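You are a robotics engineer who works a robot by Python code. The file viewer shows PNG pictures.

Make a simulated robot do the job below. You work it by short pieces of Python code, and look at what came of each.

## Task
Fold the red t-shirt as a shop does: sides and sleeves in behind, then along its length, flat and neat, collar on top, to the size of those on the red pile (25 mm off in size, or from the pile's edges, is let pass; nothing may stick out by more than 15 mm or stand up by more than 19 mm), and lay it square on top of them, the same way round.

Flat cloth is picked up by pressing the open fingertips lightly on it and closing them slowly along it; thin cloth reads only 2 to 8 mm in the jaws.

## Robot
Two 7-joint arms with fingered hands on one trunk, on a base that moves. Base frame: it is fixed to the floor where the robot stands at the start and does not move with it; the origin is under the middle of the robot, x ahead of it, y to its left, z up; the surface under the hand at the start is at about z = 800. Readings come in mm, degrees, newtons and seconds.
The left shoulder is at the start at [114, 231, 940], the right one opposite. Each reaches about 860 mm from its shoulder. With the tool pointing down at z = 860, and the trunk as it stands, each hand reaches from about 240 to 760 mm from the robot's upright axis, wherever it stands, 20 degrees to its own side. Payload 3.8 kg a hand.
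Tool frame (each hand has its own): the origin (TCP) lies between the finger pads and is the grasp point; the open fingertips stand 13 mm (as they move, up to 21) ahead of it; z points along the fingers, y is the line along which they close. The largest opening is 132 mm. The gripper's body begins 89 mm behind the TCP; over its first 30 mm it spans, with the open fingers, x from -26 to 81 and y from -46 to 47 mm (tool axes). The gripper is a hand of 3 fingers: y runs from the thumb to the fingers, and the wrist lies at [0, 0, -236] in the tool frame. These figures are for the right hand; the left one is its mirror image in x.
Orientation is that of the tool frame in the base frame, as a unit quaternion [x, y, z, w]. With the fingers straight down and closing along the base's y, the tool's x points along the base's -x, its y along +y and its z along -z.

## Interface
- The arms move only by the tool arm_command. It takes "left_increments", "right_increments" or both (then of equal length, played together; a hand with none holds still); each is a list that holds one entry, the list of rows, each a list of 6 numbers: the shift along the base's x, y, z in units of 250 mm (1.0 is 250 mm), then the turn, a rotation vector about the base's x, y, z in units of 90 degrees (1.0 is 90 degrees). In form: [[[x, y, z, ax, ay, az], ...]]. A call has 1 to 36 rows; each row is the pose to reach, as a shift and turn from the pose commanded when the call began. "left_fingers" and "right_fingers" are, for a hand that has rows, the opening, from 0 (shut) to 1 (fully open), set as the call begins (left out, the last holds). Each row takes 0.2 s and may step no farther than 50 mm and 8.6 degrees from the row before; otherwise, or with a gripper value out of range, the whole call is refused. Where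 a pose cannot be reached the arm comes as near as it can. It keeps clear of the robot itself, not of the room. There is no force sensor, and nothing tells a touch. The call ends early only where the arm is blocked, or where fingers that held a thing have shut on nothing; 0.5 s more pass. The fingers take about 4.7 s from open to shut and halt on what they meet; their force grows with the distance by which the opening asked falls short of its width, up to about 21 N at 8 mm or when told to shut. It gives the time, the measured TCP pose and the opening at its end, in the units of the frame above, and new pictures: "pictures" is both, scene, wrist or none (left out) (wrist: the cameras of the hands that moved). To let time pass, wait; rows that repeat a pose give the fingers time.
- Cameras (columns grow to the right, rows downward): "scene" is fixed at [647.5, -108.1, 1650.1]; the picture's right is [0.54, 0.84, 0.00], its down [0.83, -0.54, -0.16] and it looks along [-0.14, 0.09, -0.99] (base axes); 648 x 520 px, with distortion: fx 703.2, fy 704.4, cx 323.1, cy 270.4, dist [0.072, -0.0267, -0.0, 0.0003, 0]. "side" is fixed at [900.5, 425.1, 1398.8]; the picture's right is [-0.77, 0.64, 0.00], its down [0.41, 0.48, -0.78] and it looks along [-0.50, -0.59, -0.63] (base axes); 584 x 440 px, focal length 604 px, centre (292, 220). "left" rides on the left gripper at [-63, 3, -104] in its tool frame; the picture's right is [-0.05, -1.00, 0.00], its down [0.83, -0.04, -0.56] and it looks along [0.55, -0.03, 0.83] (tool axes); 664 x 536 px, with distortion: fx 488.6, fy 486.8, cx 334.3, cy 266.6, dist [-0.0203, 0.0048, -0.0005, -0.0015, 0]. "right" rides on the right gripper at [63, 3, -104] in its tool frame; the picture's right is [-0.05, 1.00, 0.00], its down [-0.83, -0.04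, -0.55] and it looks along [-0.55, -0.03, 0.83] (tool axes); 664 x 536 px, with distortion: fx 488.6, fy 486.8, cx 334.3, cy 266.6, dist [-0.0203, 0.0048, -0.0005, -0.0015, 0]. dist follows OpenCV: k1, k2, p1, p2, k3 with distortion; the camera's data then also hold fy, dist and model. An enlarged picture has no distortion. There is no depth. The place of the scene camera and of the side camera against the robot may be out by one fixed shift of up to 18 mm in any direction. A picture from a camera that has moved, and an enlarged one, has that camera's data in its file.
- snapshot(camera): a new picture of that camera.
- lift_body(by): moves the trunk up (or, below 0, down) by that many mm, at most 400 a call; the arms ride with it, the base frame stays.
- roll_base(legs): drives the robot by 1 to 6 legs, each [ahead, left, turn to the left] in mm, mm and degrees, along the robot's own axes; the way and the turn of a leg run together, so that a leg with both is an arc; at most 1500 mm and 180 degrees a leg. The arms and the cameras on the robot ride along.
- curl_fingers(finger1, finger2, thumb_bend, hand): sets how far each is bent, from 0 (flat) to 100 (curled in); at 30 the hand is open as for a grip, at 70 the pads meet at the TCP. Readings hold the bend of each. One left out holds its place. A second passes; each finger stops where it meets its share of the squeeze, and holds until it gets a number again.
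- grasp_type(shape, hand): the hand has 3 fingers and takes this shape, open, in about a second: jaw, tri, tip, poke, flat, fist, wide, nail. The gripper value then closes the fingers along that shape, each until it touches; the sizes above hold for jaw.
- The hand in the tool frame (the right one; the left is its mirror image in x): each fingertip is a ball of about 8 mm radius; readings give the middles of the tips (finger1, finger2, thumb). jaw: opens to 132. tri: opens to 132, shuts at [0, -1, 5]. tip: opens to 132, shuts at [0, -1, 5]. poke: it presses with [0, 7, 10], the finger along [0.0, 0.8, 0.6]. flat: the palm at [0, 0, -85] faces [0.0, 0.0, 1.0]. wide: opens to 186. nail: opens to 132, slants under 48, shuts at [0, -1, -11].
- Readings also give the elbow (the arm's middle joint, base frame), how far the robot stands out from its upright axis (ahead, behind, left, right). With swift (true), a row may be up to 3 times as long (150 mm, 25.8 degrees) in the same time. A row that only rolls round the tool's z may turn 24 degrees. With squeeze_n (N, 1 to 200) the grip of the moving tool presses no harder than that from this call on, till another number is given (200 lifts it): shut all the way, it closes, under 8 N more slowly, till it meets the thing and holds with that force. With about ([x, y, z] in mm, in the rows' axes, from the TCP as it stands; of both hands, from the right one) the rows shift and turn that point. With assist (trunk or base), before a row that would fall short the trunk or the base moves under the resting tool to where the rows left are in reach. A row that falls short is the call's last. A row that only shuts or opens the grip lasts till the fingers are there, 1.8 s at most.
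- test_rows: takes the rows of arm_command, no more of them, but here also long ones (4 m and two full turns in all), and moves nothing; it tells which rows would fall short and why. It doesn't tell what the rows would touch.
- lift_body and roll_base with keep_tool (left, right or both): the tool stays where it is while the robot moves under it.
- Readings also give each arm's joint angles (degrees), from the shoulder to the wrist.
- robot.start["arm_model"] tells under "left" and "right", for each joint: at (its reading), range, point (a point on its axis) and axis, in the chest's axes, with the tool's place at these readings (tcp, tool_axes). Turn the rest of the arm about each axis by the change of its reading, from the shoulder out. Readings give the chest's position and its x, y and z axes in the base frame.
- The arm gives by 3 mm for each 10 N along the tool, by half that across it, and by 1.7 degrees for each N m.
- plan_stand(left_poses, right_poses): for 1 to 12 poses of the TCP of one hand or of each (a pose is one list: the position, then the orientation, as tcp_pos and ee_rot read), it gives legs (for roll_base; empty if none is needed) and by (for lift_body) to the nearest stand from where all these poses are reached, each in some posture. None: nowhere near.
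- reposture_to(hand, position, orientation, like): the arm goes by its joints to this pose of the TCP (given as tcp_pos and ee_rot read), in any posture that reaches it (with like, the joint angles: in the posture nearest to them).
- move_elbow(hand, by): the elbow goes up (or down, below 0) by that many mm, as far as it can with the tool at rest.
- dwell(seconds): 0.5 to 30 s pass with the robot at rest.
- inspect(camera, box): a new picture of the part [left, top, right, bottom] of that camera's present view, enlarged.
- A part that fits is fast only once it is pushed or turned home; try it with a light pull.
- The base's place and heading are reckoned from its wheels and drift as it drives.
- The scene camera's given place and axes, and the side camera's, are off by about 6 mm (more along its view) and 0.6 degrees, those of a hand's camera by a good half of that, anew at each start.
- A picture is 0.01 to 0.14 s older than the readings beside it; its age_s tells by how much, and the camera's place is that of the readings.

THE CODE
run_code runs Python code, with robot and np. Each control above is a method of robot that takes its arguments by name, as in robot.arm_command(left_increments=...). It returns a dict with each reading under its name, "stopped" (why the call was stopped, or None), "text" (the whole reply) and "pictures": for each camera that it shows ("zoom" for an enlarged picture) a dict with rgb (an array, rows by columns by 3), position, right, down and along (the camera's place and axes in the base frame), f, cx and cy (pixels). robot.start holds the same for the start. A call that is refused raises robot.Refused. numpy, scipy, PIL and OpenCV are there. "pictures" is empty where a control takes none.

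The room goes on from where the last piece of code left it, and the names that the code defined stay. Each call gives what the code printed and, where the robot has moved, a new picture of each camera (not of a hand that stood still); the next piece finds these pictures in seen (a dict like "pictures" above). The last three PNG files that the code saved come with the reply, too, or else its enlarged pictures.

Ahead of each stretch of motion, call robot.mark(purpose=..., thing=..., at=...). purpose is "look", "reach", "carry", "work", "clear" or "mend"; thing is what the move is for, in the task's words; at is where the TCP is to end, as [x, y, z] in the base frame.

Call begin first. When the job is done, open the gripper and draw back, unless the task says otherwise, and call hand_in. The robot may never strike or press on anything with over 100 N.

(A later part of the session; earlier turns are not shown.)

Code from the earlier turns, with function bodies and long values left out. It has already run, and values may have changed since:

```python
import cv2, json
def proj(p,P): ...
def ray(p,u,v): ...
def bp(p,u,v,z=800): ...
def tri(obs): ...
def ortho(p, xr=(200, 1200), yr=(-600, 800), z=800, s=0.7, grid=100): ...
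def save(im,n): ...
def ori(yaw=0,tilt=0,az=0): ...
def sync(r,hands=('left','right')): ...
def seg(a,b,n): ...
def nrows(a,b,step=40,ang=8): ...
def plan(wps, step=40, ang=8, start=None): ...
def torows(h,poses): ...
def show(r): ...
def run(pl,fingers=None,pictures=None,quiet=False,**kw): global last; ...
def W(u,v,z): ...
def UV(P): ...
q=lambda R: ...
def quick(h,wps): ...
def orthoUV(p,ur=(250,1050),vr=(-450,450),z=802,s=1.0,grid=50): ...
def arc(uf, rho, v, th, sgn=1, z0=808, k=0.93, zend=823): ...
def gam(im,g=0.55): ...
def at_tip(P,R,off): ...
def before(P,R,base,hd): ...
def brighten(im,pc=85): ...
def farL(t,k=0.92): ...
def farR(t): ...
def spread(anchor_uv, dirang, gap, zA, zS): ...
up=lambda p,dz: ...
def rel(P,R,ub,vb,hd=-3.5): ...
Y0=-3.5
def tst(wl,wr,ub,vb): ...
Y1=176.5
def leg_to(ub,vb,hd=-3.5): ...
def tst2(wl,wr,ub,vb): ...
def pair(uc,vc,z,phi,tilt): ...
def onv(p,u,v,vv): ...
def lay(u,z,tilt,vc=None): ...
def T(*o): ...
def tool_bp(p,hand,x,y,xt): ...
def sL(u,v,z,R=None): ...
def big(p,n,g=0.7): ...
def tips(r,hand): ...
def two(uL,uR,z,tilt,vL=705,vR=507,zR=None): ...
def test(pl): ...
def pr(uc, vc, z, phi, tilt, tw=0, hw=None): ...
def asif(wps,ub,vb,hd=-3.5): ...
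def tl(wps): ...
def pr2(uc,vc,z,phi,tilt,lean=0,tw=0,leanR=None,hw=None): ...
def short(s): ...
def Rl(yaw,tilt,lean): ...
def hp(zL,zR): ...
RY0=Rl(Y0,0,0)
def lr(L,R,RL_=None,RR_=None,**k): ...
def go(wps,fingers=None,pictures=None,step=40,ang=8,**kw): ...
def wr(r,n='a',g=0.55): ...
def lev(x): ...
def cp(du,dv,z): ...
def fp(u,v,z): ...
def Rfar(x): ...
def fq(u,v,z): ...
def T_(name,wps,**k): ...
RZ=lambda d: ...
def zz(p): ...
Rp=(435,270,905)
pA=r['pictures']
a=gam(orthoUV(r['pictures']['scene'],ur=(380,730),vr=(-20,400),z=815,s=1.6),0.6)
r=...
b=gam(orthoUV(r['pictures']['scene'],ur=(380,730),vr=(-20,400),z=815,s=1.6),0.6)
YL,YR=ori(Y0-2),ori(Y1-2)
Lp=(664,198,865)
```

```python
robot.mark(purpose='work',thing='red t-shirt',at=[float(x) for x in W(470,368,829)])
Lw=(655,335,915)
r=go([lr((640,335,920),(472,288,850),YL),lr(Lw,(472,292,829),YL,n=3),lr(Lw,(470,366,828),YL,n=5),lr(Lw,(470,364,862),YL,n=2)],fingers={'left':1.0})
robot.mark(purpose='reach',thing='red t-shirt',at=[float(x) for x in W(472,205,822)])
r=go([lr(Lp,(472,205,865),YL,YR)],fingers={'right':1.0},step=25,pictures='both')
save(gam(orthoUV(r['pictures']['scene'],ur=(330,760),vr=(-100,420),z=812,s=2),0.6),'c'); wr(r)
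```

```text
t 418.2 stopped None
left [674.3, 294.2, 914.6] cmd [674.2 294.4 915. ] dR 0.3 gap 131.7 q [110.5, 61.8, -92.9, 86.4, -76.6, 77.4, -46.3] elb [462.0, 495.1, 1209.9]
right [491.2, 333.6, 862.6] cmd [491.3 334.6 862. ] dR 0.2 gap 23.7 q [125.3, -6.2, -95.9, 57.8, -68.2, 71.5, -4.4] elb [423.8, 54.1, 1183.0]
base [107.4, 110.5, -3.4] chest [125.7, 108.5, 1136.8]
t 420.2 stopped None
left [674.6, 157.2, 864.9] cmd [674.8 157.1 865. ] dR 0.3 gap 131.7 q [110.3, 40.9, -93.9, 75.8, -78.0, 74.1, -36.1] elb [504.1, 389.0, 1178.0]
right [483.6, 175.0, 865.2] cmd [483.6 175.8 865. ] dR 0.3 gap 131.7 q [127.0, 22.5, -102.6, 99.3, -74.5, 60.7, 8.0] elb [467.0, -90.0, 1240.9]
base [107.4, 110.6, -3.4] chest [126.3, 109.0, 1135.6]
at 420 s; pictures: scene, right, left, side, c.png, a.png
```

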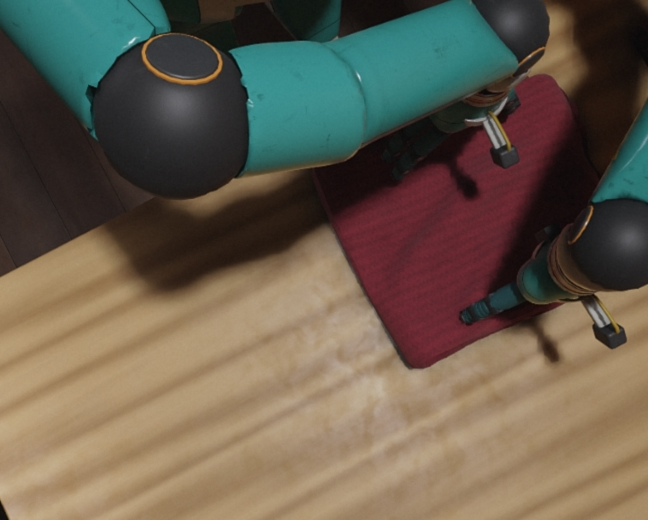

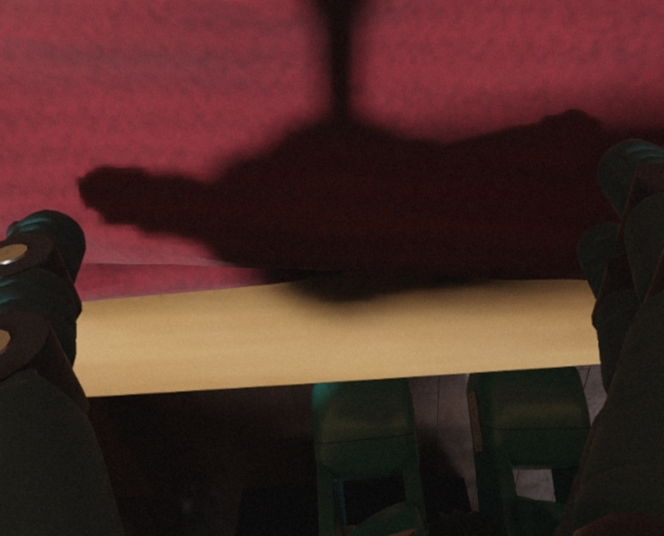

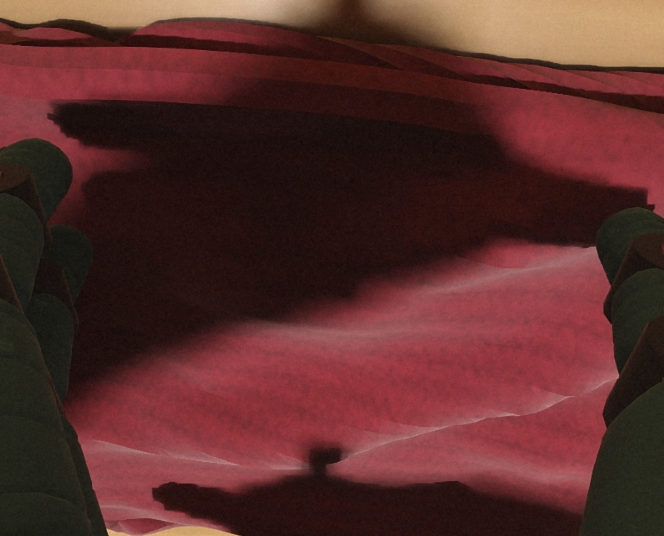

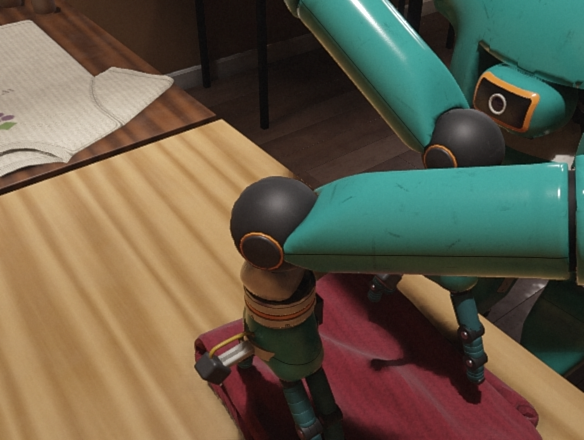

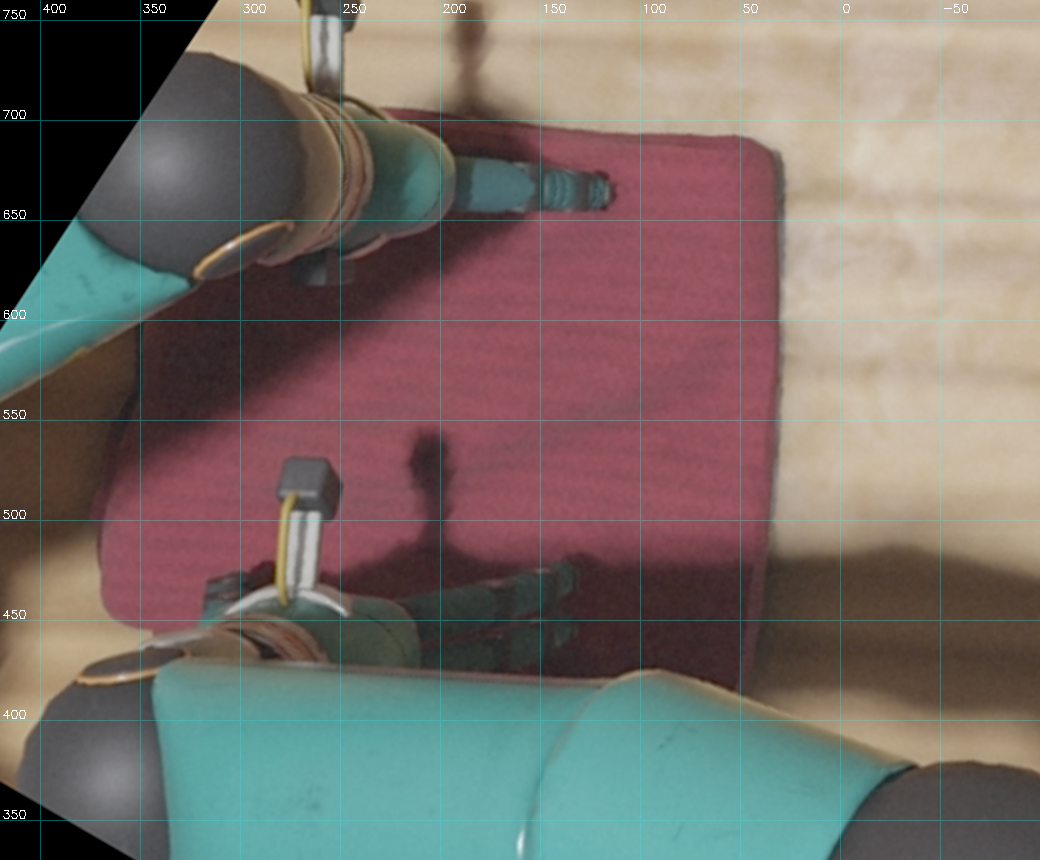

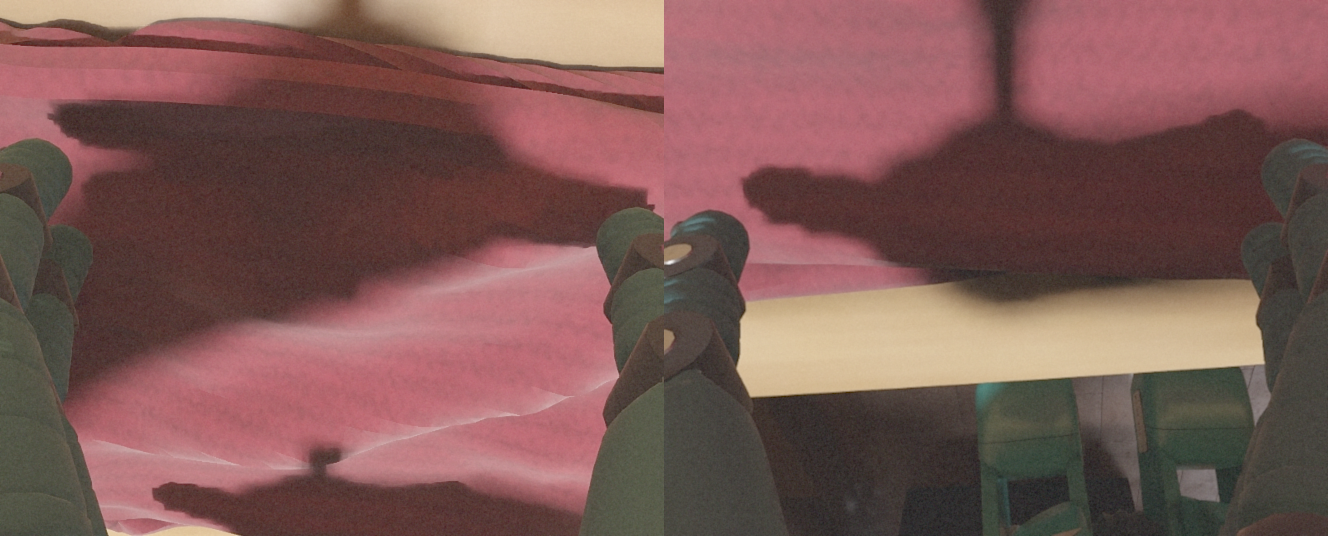

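```python
robot.mark(purpose='mend',thing='red t-shirt',at=[float(x) for x in W(668,46,826)])
r=go([lr((668,46,852),(460,66,852),YL,YR)],fingers={'left':0.215,'right':0.29},step=22,pictures='both')
P=r['pictures']
save(np.hstack([gam(orthoUV(p,ur=(390,730),vr=(-10,140),z=815,s=2.8,grid=20),0.5) for p in (P['left'],P['right'],P['scene'])]),'a')
z2=robot.inspect(camera='side',box=[160,200,420,400])['pictures']['zoom']
save(gam(z2['rgb'],0.6),'b')
save(gam(orthoUV(P['scene'],ur=(330,760),vr=(-100,420),z=812,s=2),0.6),'c')
```

```text
t 422.2 stopped None
left [669.6, 5.4, 851.4] cmd [669.6   5.1 852. ] dR 0.5 gap 33.7 q [111.6, 13.1, -91.4, 46.2, -76.6, 78.0, -37.3] elb [492.1, 237.9, 1144.0]
right [463.0, 37.4, 852.1] cmd [463.2  37.8 852. ] dR 0.3 gap 38.1 q [126.7, 43.5, -111.9, 122.1, -84.8, 53.9, 9.9] elb [451.9, -206.1, 1261.9]
base [107.4, 110.6, -3.4] chest [126.4, 109.0, 1135.8]
at 423 s; pictures: scene, right, left, side, a.png, b.png, c.png
```

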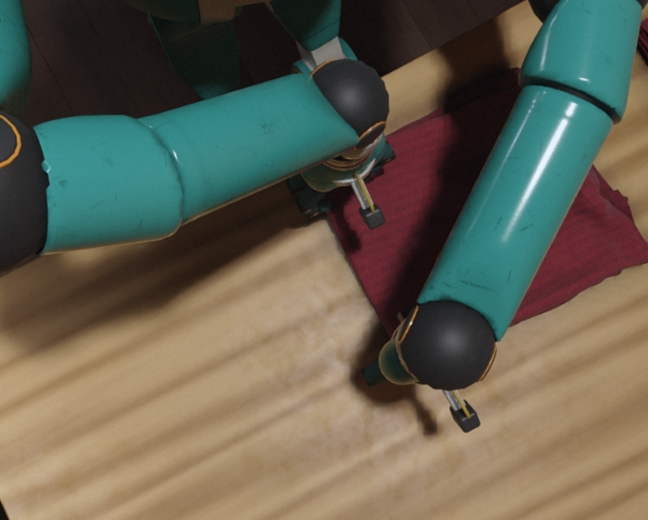

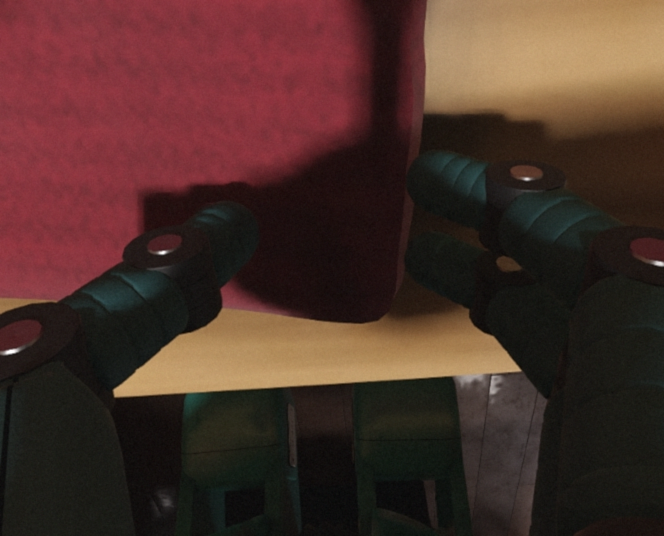

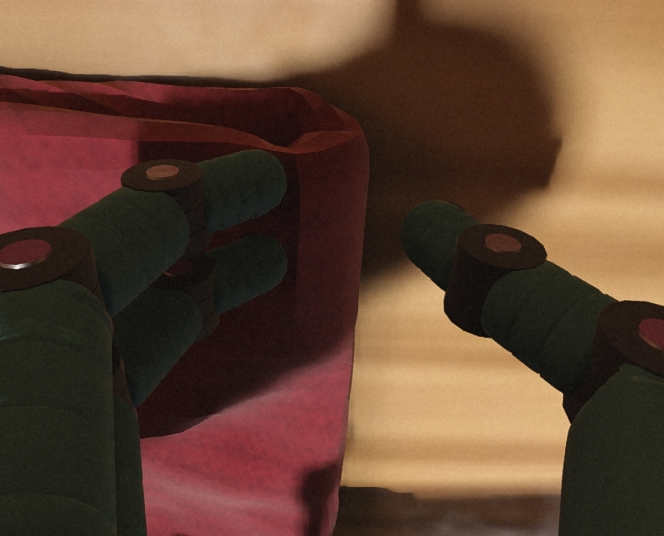

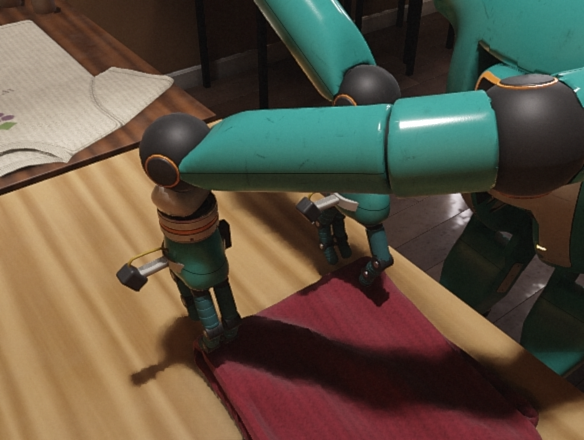

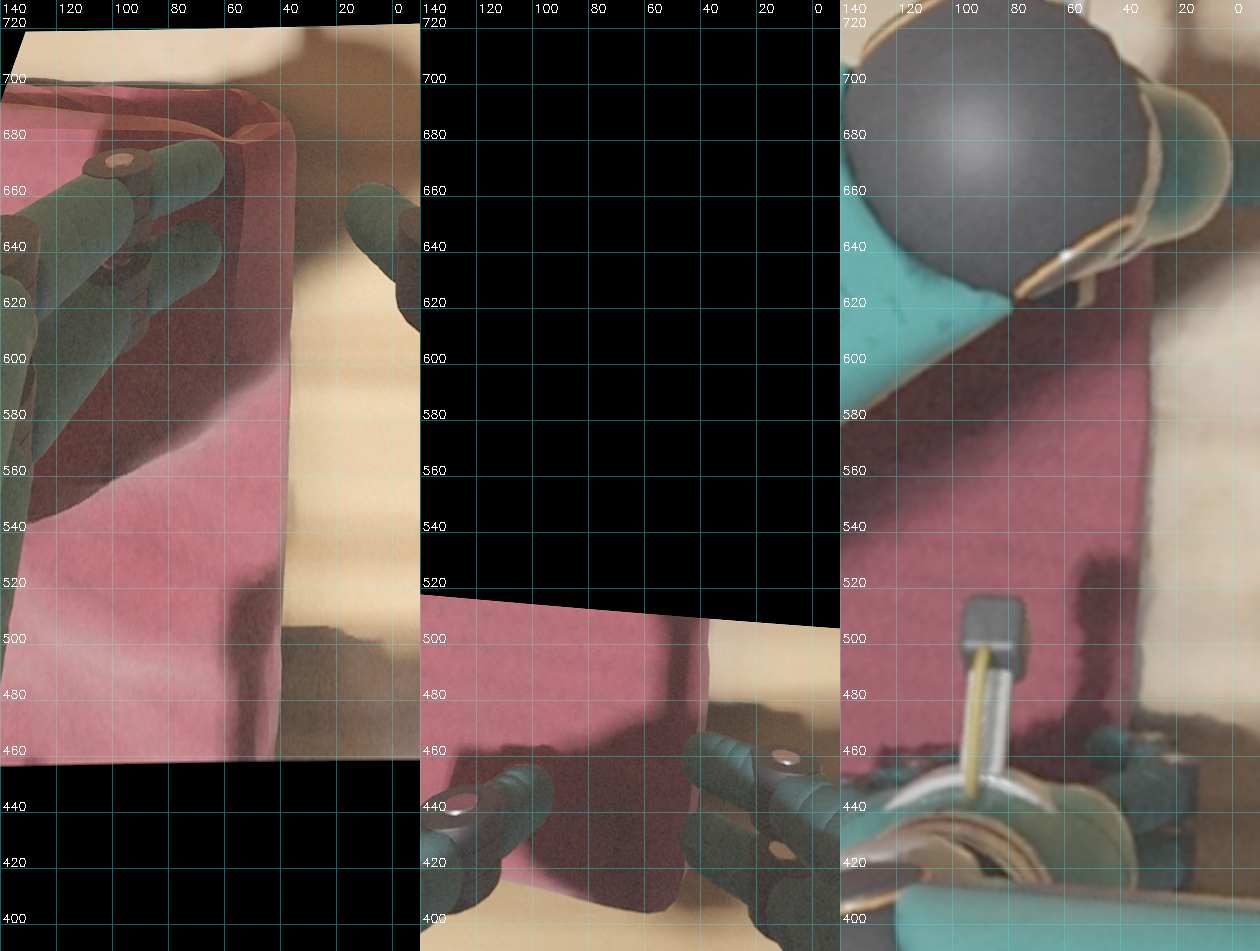

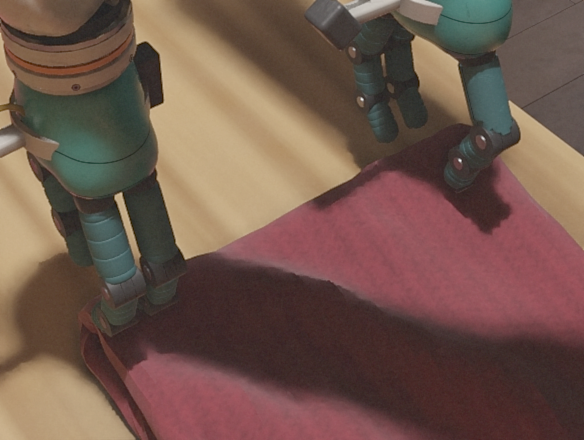

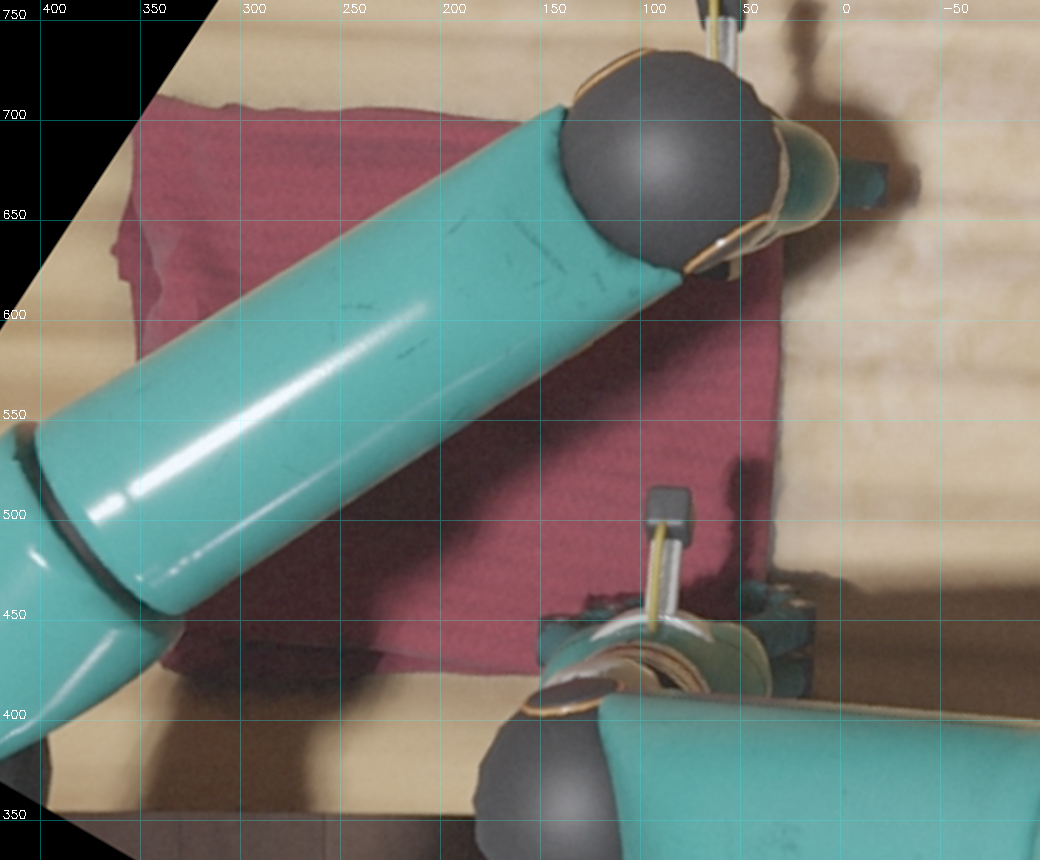

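```python
L=(662,47);R=(458,57)
r=go([lr((*L,838),(*R,838),YL,YR,n=1),lr((*L,826.5),(*R,826),YL,YR,n=2)],pictures='wrist'); pA=r['pictures']
r=go([lr((*L,826.5),(*R,826),YL,YR,n=5)],fingers={'left':0,'right':0})
print(r['left_fingertips'],r['right_fingertips'])
r=go([lr((661,34,830),(457,43,830),YL,YR,n=2),lr((661,22,825),(457,29,825),YL,YR,n=2)],pictures='both')
print(r['left_fingertips'],r['right_fingertips'])
P=r['pictures']
save(gam(np.vstack([np.hstack([pA['left']['rgb'],pA['right']['rgb']]),np.hstack([P['left']['rgb'],P['right']['rgb']])]),0.5),'a')
save(gam(orthoUV(P['scene'],ur=(330,760),vr=(-100,420),z=812,s=2),0.6),'c')
```

```text
t 424.0 stopped None
left [664.2, 6.3, 826.4] cmd [663.6   6.5 826.5] dR 0.5 gap 30.0 q [109.5, 12.9, -92.4, 47.5, -77.8, 75.7, -36.1] elb [493.1, 239.9, 1131.0]
right [460.8, 28.2, 826.2] cmd [460.6  28.9 826. ] dR 0.4 gap 37.0 q [123.8, 43.0, -114.0, 122.2, -89.6, 52.2, 11.8] elb [457.1, -208.0, 1245.1]
base [107.4, 110.5, -3.4] chest [126.3, 108.5, 1135.9]
t 427.0 stopped None
left [664.0, 6.2, 826.9] cmd [663.6   6.5 826.5] dR 0.5 gap 0.0 q [109.6, 13.0, -92.4, 47.6, -77.8, 75.7, -36.1] elb [493.0, 241.2, 1132.0]
right [460.8, 28.2, 826.6] cmd [460.6  28.9 826. ] dR 0.3 gap 0.0 q [123.9, 43.0, -114.0, 122.2, -89.6, 52.3, 11.8] elb [457.0, -208.9, 1244.9]
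base [107.4, 110.5, -3.4] chest [126.2, 108.6, 1135.9]
[[-12.1, -0.3, 3.8], [12.3, -0.7, 4.4], [0.5, -1.9, 2.9]] [[12.6, 6.5, 5.7], [-11.5, 7.7, 7.3], [0.5, -11.9, 5.5]]
t 428.5 stopped None
left [660.5, -18.9, 824.7] cmd [661.1 -18.4 825. ] dR 0.5 gap 0.0 q [109.7, 6.8, -91.9, 39.2, -77.3, 76.9, -38.4] elb [480.1, 210.1, 1124.2]
right [457.9, 1.2, 826.0] cmd [457.9   1.  825. ] dR 0.4 gap 0.0 q [124.1, 47.4, -116.6, 125.3, -91.6, 51.0, 10.5] elb [448.1, -232.0, 1250.0]
base [107.4, 110.5, -3.4] chest [126.1, 108.8, 1136.0]
[[-12.1, -0.3, 3.8], [12.0, -1.0, 3.6], [0.6, -1.1, 2.3]] [[12.6, 6.5, 5.7], [-11.5, 7.7, 7.3], [0.5, -11.9, 5.5]]
at 429 s; pictures: scene, right, left, side, a.png, c.png
```

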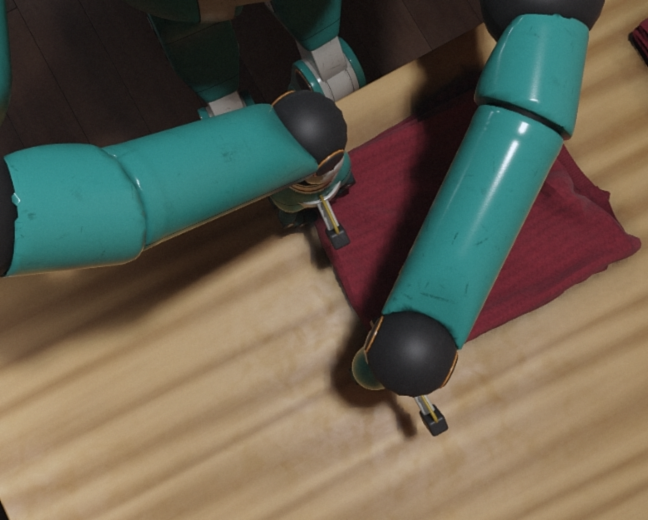

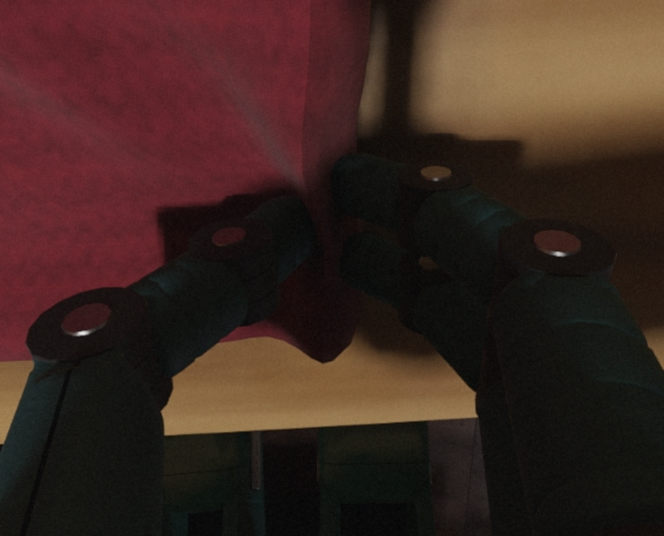

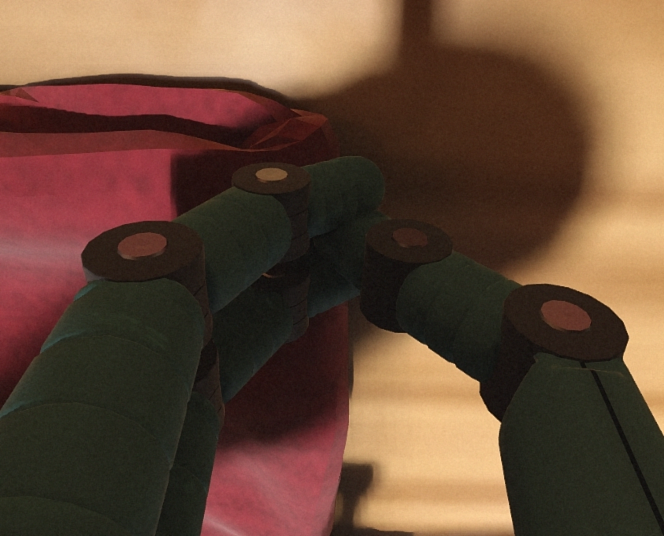

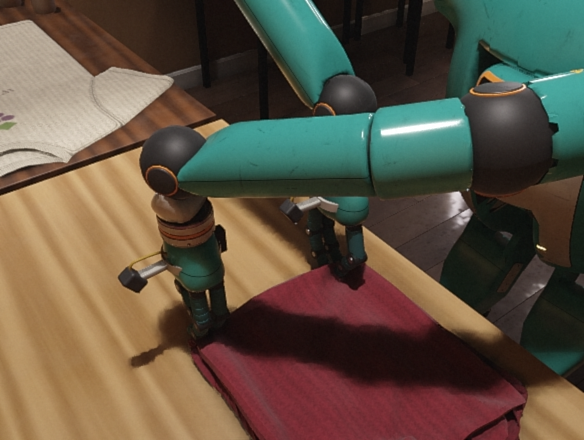

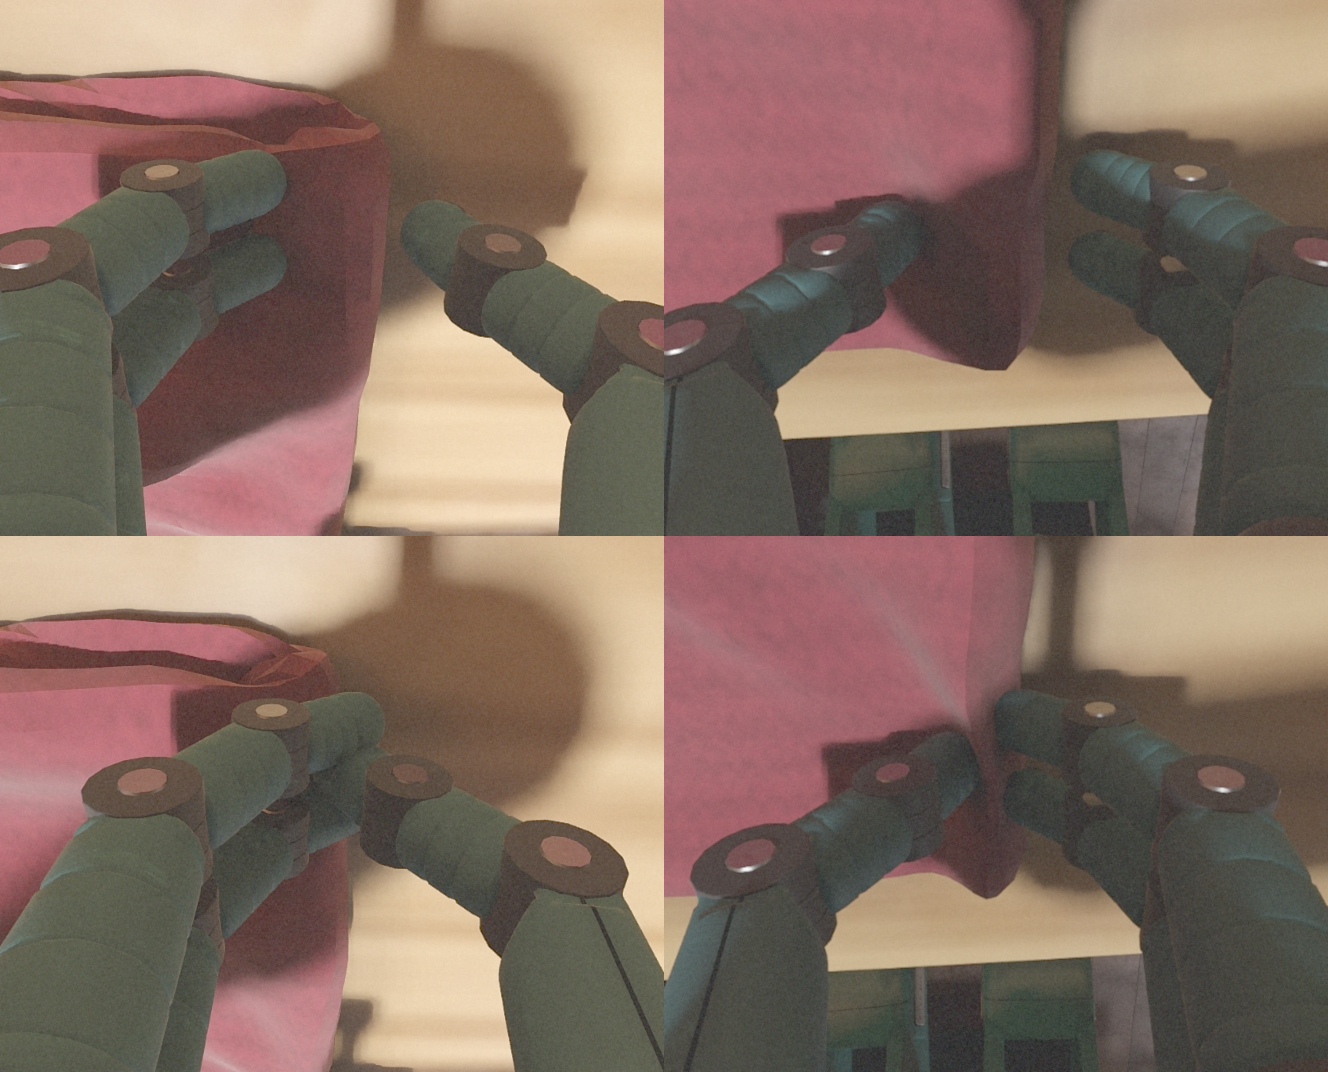

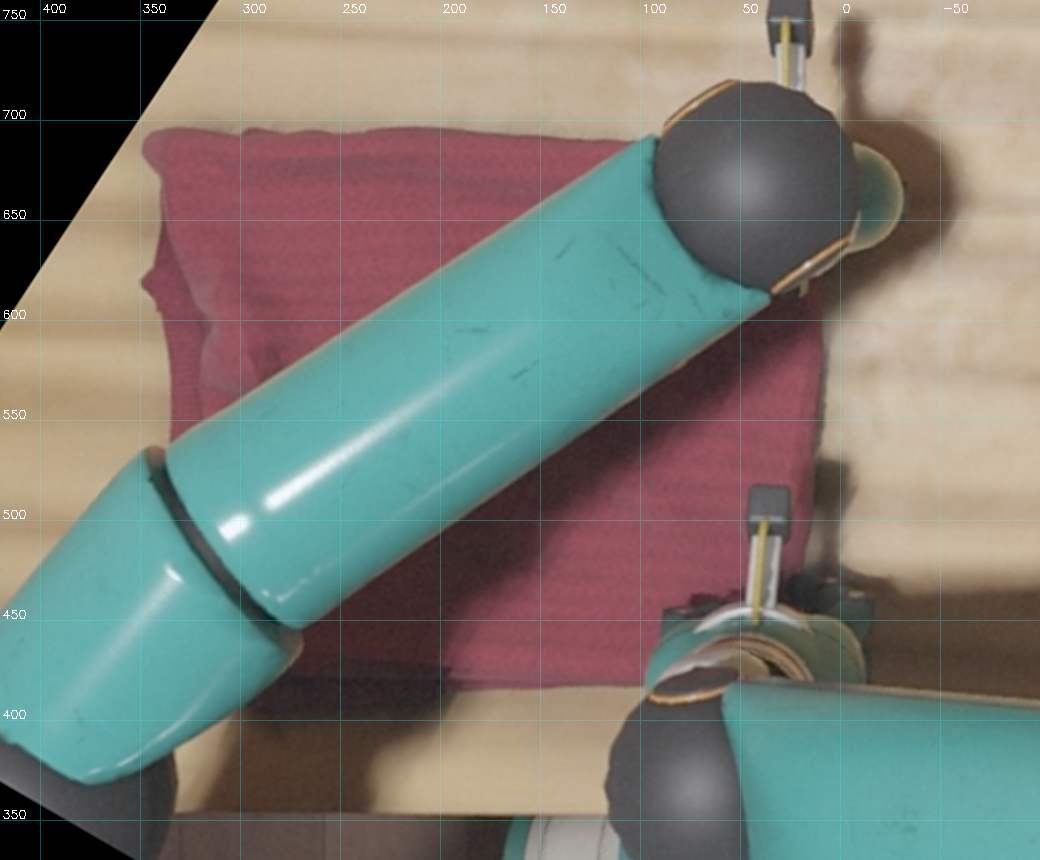

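```python
robot.mark(purpose='reach',thing='red t-shirt',at=[float(x) for x in W(655,180,822)])
r=go([lr((661,22,836),(457,24,830),YL,YR,n=3)],fingers={'left':0.3,'right':0.15})
r=go([lr((660,30,865),(457,22,862),YL,YR,n=2)])
r=go([lr((654,182,872),(464,182,872))],fingers={'left':1.0,'right':1.0},step=22,pictures='both')
P=r['pictures']
save(gam(orthoUV(P['scene'],ur=(330,760),vr=(-100,420),z=812,s=2),0.6),'c'); wr(r)
z2=robot.inspect(camera='side',box=[160,220,584,440])['pictures']['zoom']
save(cv2.resize(gam(z2['rgb'],0.6),None,fx=2,fy=2,interpolation=cv2.INTER_CUBIC),'b')
```

```text
t 429.7 stopped None
left [661.0, -18.6, 835.4] cmd [661.1 -18.4 836. ] dR 0.5 gap 37.7 q [110.6, 7.7, -91.5, 40.3, -77.0, 77.6, -37.8] elb [481.9, 212.1, 1130.0]
right [457.4, -4.9, 830.3] cmd [457.6  -3.9 830. ] dR 0.3 gap 21.8 q [124.5, 48.7, -116.7, 126.0, -91.2, 51.4, 9.7] elb [445.0, -237.9, 1253.0]
base [107.4, 110.5, -3.4] chest [126.1, 108.5, 1136.0]
t 430.7 stopped None
left [661.0, -10.5, 864.9] cmd [660.6 -10.3 865. ] dR 0.4 gap 38.5 q [113.0, 11.7, -90.6, 45.8, -76.3, 79.2, -35.8] elb [489.0, 228.0, 1150.8]
right [457.5, -6.7, 862.2] cmd [457.5  -5.9 862. ] dR 0.3 gap 20.7 q [127.8, 51.8, -114.4, 127.5, -86.0, 54.0, 6.7] elb [433.1, -249.1, 1272.0]
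base [107.4, 110.5, -3.4] chest [126.2, 108.5, 1136.0]
t 432.8 stopped None
left [663.7, 141.6, 871.4] cmd [663.9 141.7 872. ] dR 0.2 gap 131.3 q [110.9, 39.7, -93.6, 77.2, -78.0, 74.3, -31.5] elb [504.1, 381.9, 1183.1]
right [474.1, 152.3, 871.8] cmd [474.2 153.3 872. ] dR 0.4 gap 131.7 q [128.0, 26.1, -103.8, 104.7, -75.0, 59.3, 7.9] elb [463.9, -108.0, 1254.1]
base [107.4, 110.6, -3.4] chest [125.7, 108.7, 1137.1]
at 433 s; pictures: scene, right, left, side, c.png, a.png, b.png
```

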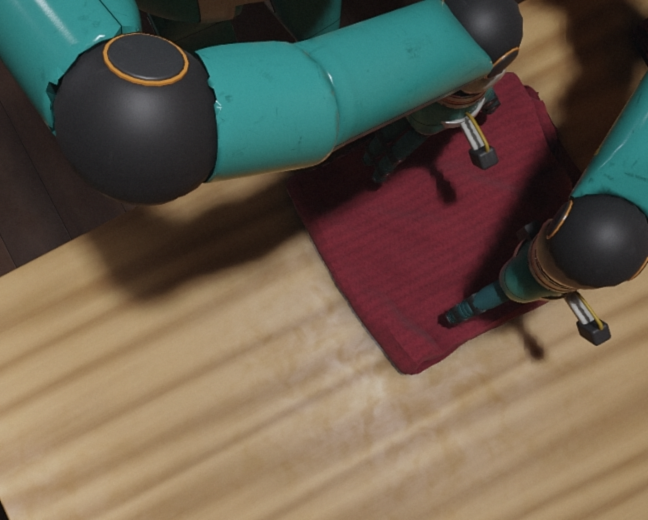

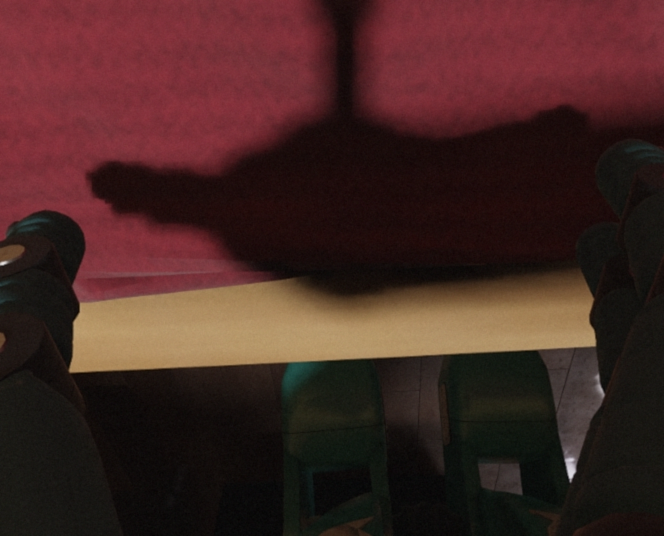

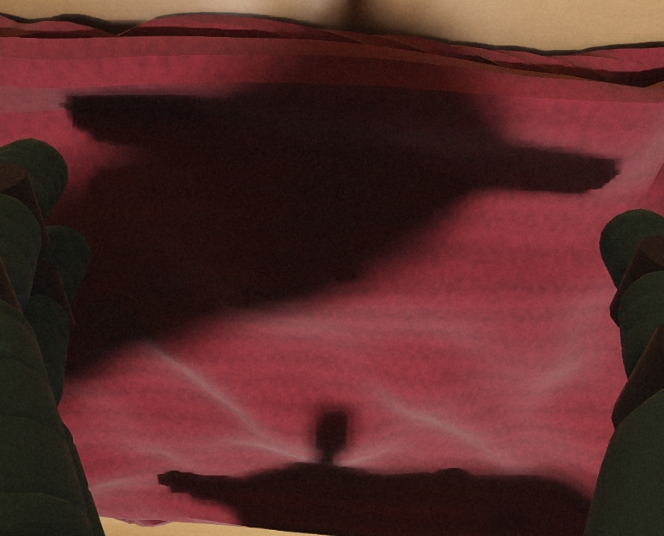

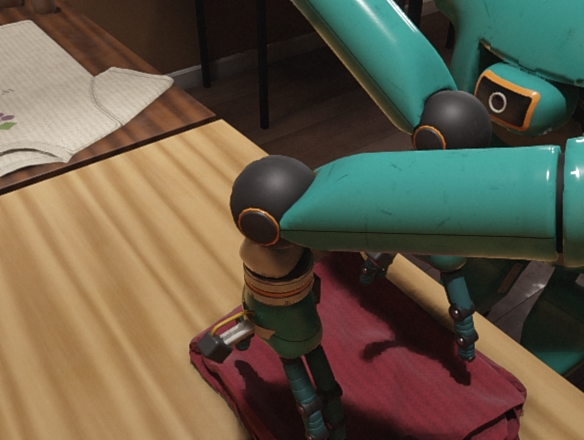

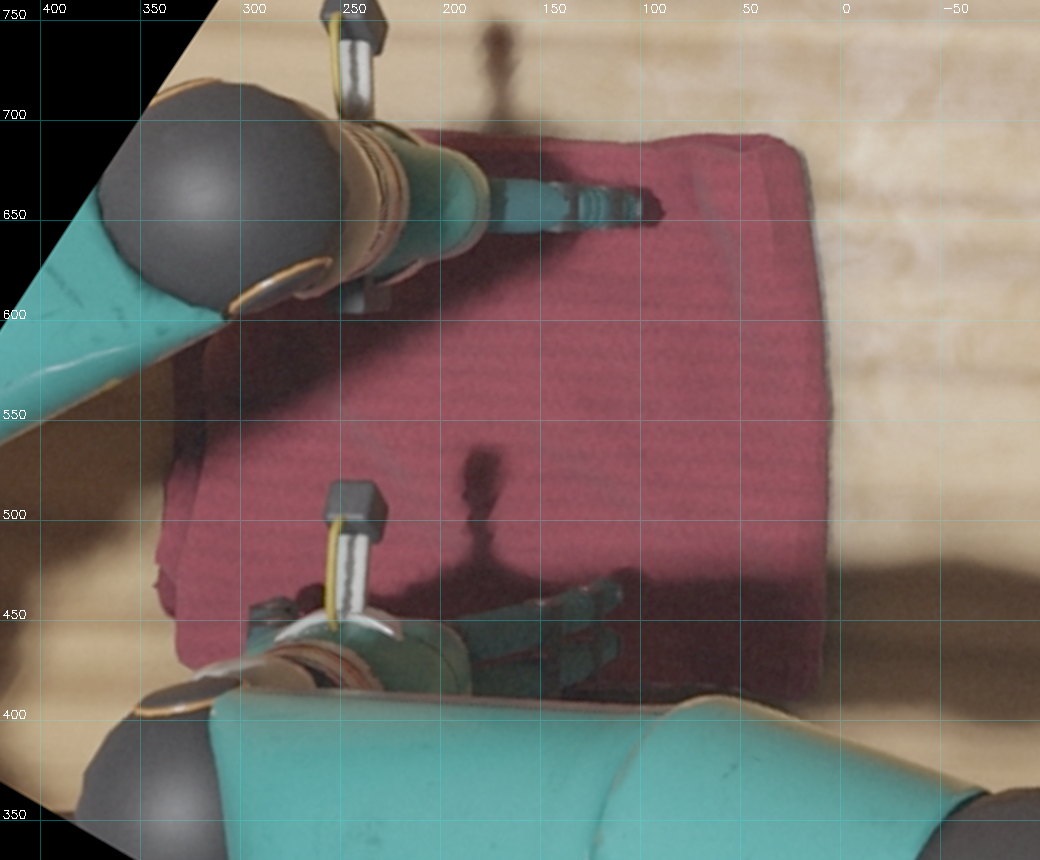

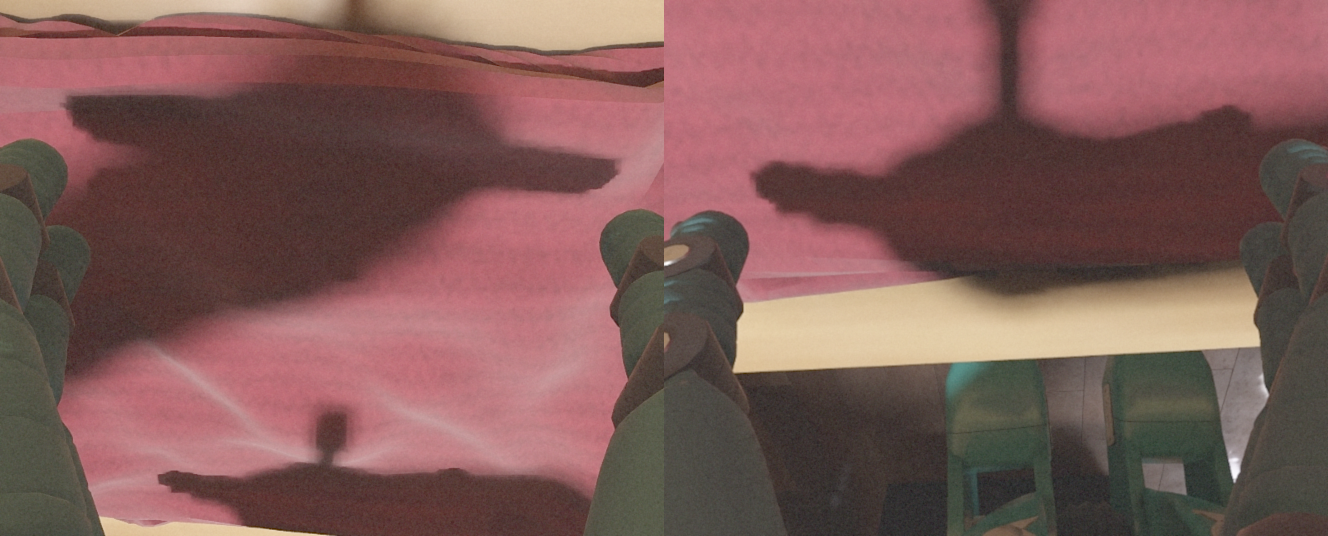

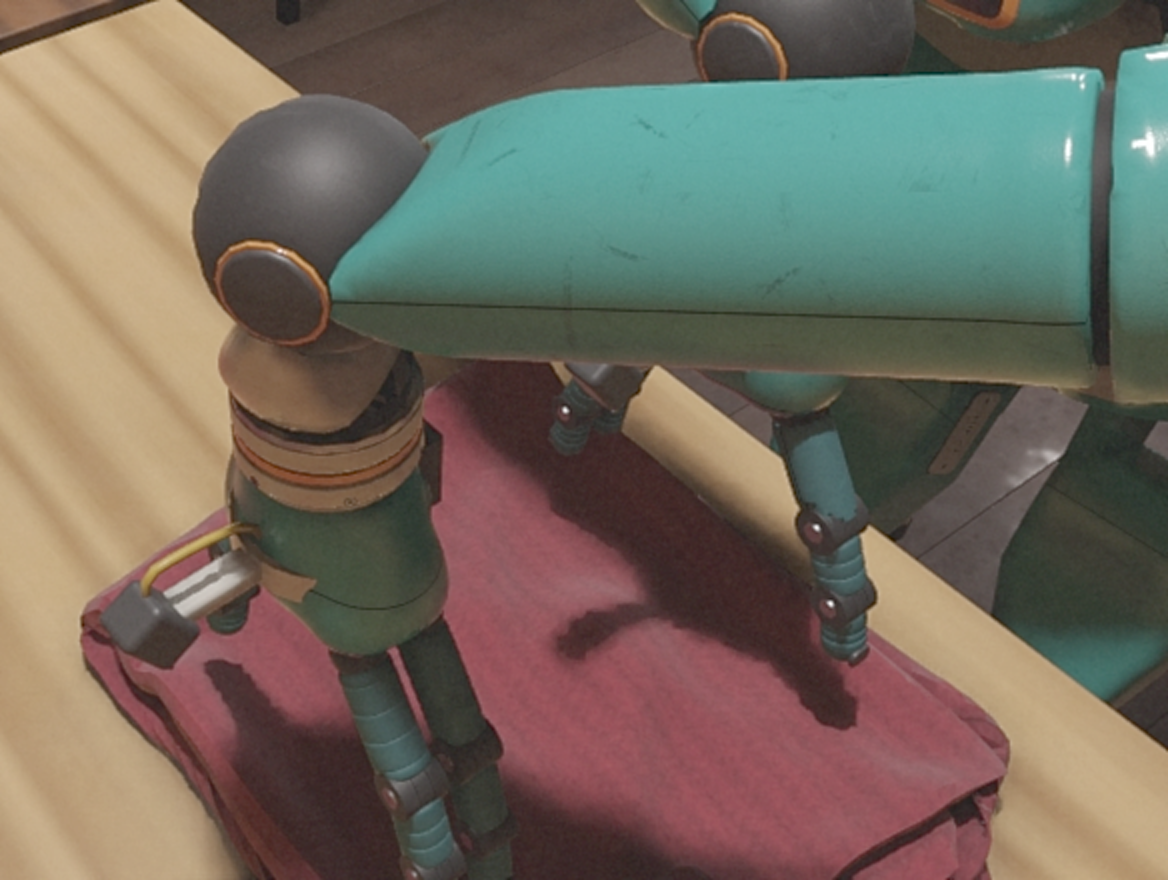

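```python
robot.mark(purpose='work',thing='red t-shirt',at=[float(x) for x in W(559,277,822)])
def rotw(cu,cv,a,z,half=95):
    c,s=np.cos(np.radians(a)),np.sin(np.radians(a))
    return lr((cu+half*c,cv+half*s,z),(cu-half*c,cv-half*s,z),ori(Y0+a),ori(Y1+a))
wr_=[dict(rotw(559,182,a,822.5),n=1) for a in np.linspace(0,90.5,17)[1:]]
T_('rot',[rotw(559,182,0,822.5)]+wr_+[rotw(445,182,90.5,822.5)])
r=go([dict(rotw(559,182,0,836),n=2),dict(rotw(559,182,0,822.5),n=3)])
print(UV(r['left_tcp_pos']),UV(r['right_tcp_pos']),r['left_fingertips'],r['right_fingertips'])
```

```text
rot: 21 every row is in reach
t 434.3 stopped None
left [663.9, 141.5, 823.3] cmd [663.9 141.7 822.5] dR 0.3 gap 131.0 q [107.0, 37.3, -95.2, 75.2, -80.9, 70.5, -31.6] elb [506.1, 375.9, 1155.0]
right [474.1, 152.5, 823.7] cmd [474.2 153.3 822.5] dR 0.4 gap 131.7 q [124.7, 22.5, -108.0, 102.9, -79.3, 54.9, 9.9] elb [470.9, -94.9, 1227.0]
base [107.4, 110.5, -3.4] chest [125.5, 108.5, 1136.4]
[654.  181.8 823.3] [463.9 181.2 823.7] [[-12.3, 73.4, 5.3], [12.0, 73.8, 4.9], [0.2, -75.8, 4.0]] [[11.8, 74.3, 5.1], [-12.0, 74.4, 4.7], [0.3, -74.9, 3.7]]
at 434 s; pictures: scene, right, left, side
```

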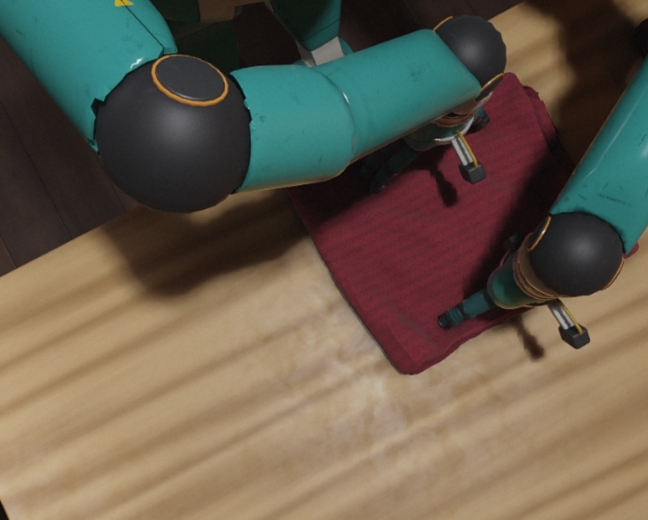

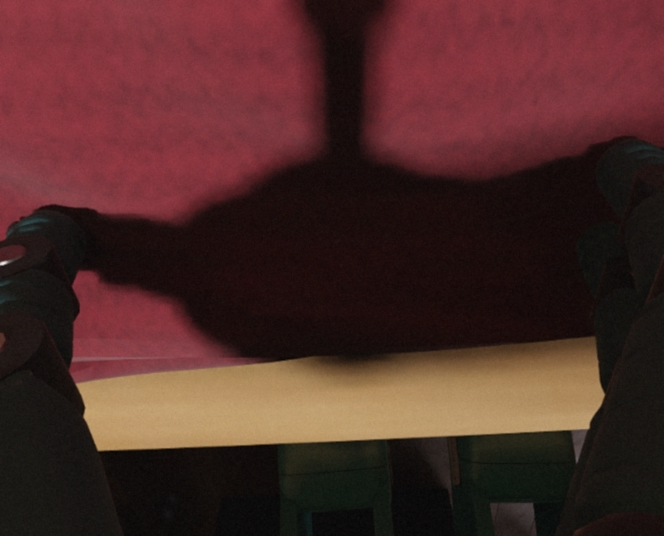

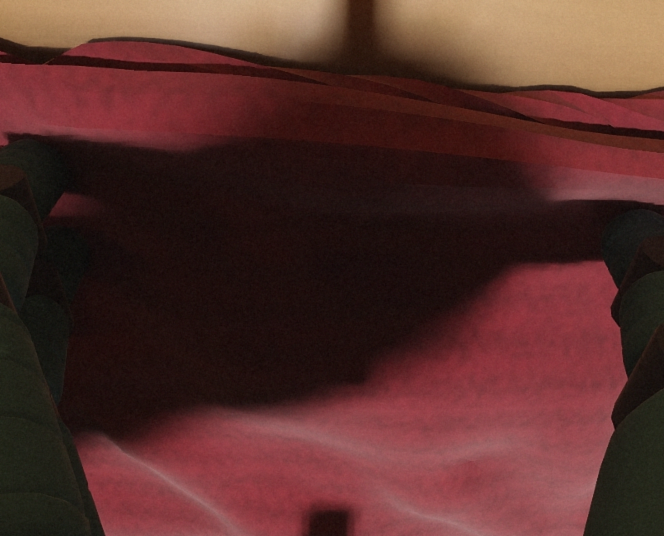

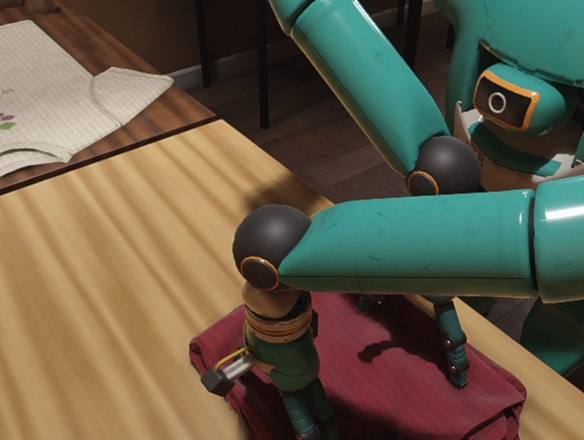

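```python
r=go([dict(rotw(559,182,0,820.5),n=1)]+[dict(rotw(559,182,a,820.5),n=1) for a in np.linspace(0,30,7)[1:]],pictures='both')
print(UV(r['left_tcp_pos']),UV(r['right_tcp_pos']))
save(gam(orthoUV(r['pictures']['scene'],ur=(300,800),vr=(-100,420),z=812,s=1.8),0.6),'c')
```

```text
t 439.2 stopped None
left [654.9, 188.6, 822.7] cmd [654.1 189.9 820.5] dR 0.3 gap 132.1 q [107.7, 45.3, -98.4, 83.5, -80.9, 67.6, -1.9] elb [499.1, 418.0, 1168.8]
right [483.7, 105.1, 822.2] cmd [484.  105.1 820.5] dR 0.3 gap 131.0 q [122.4, 30.7, -108.6, 108.5, -83.5, 55.3, -21.6] elb [472.8, -143.0, 1225.1]
base [107.4, 110.5, -3.4] chest [125.7, 108.3, 1135.8]
[642.2 228.2 822.7] [476.4 134.4 822.2]
at 439 s; pictures: scene, right, left, side, c.png
```

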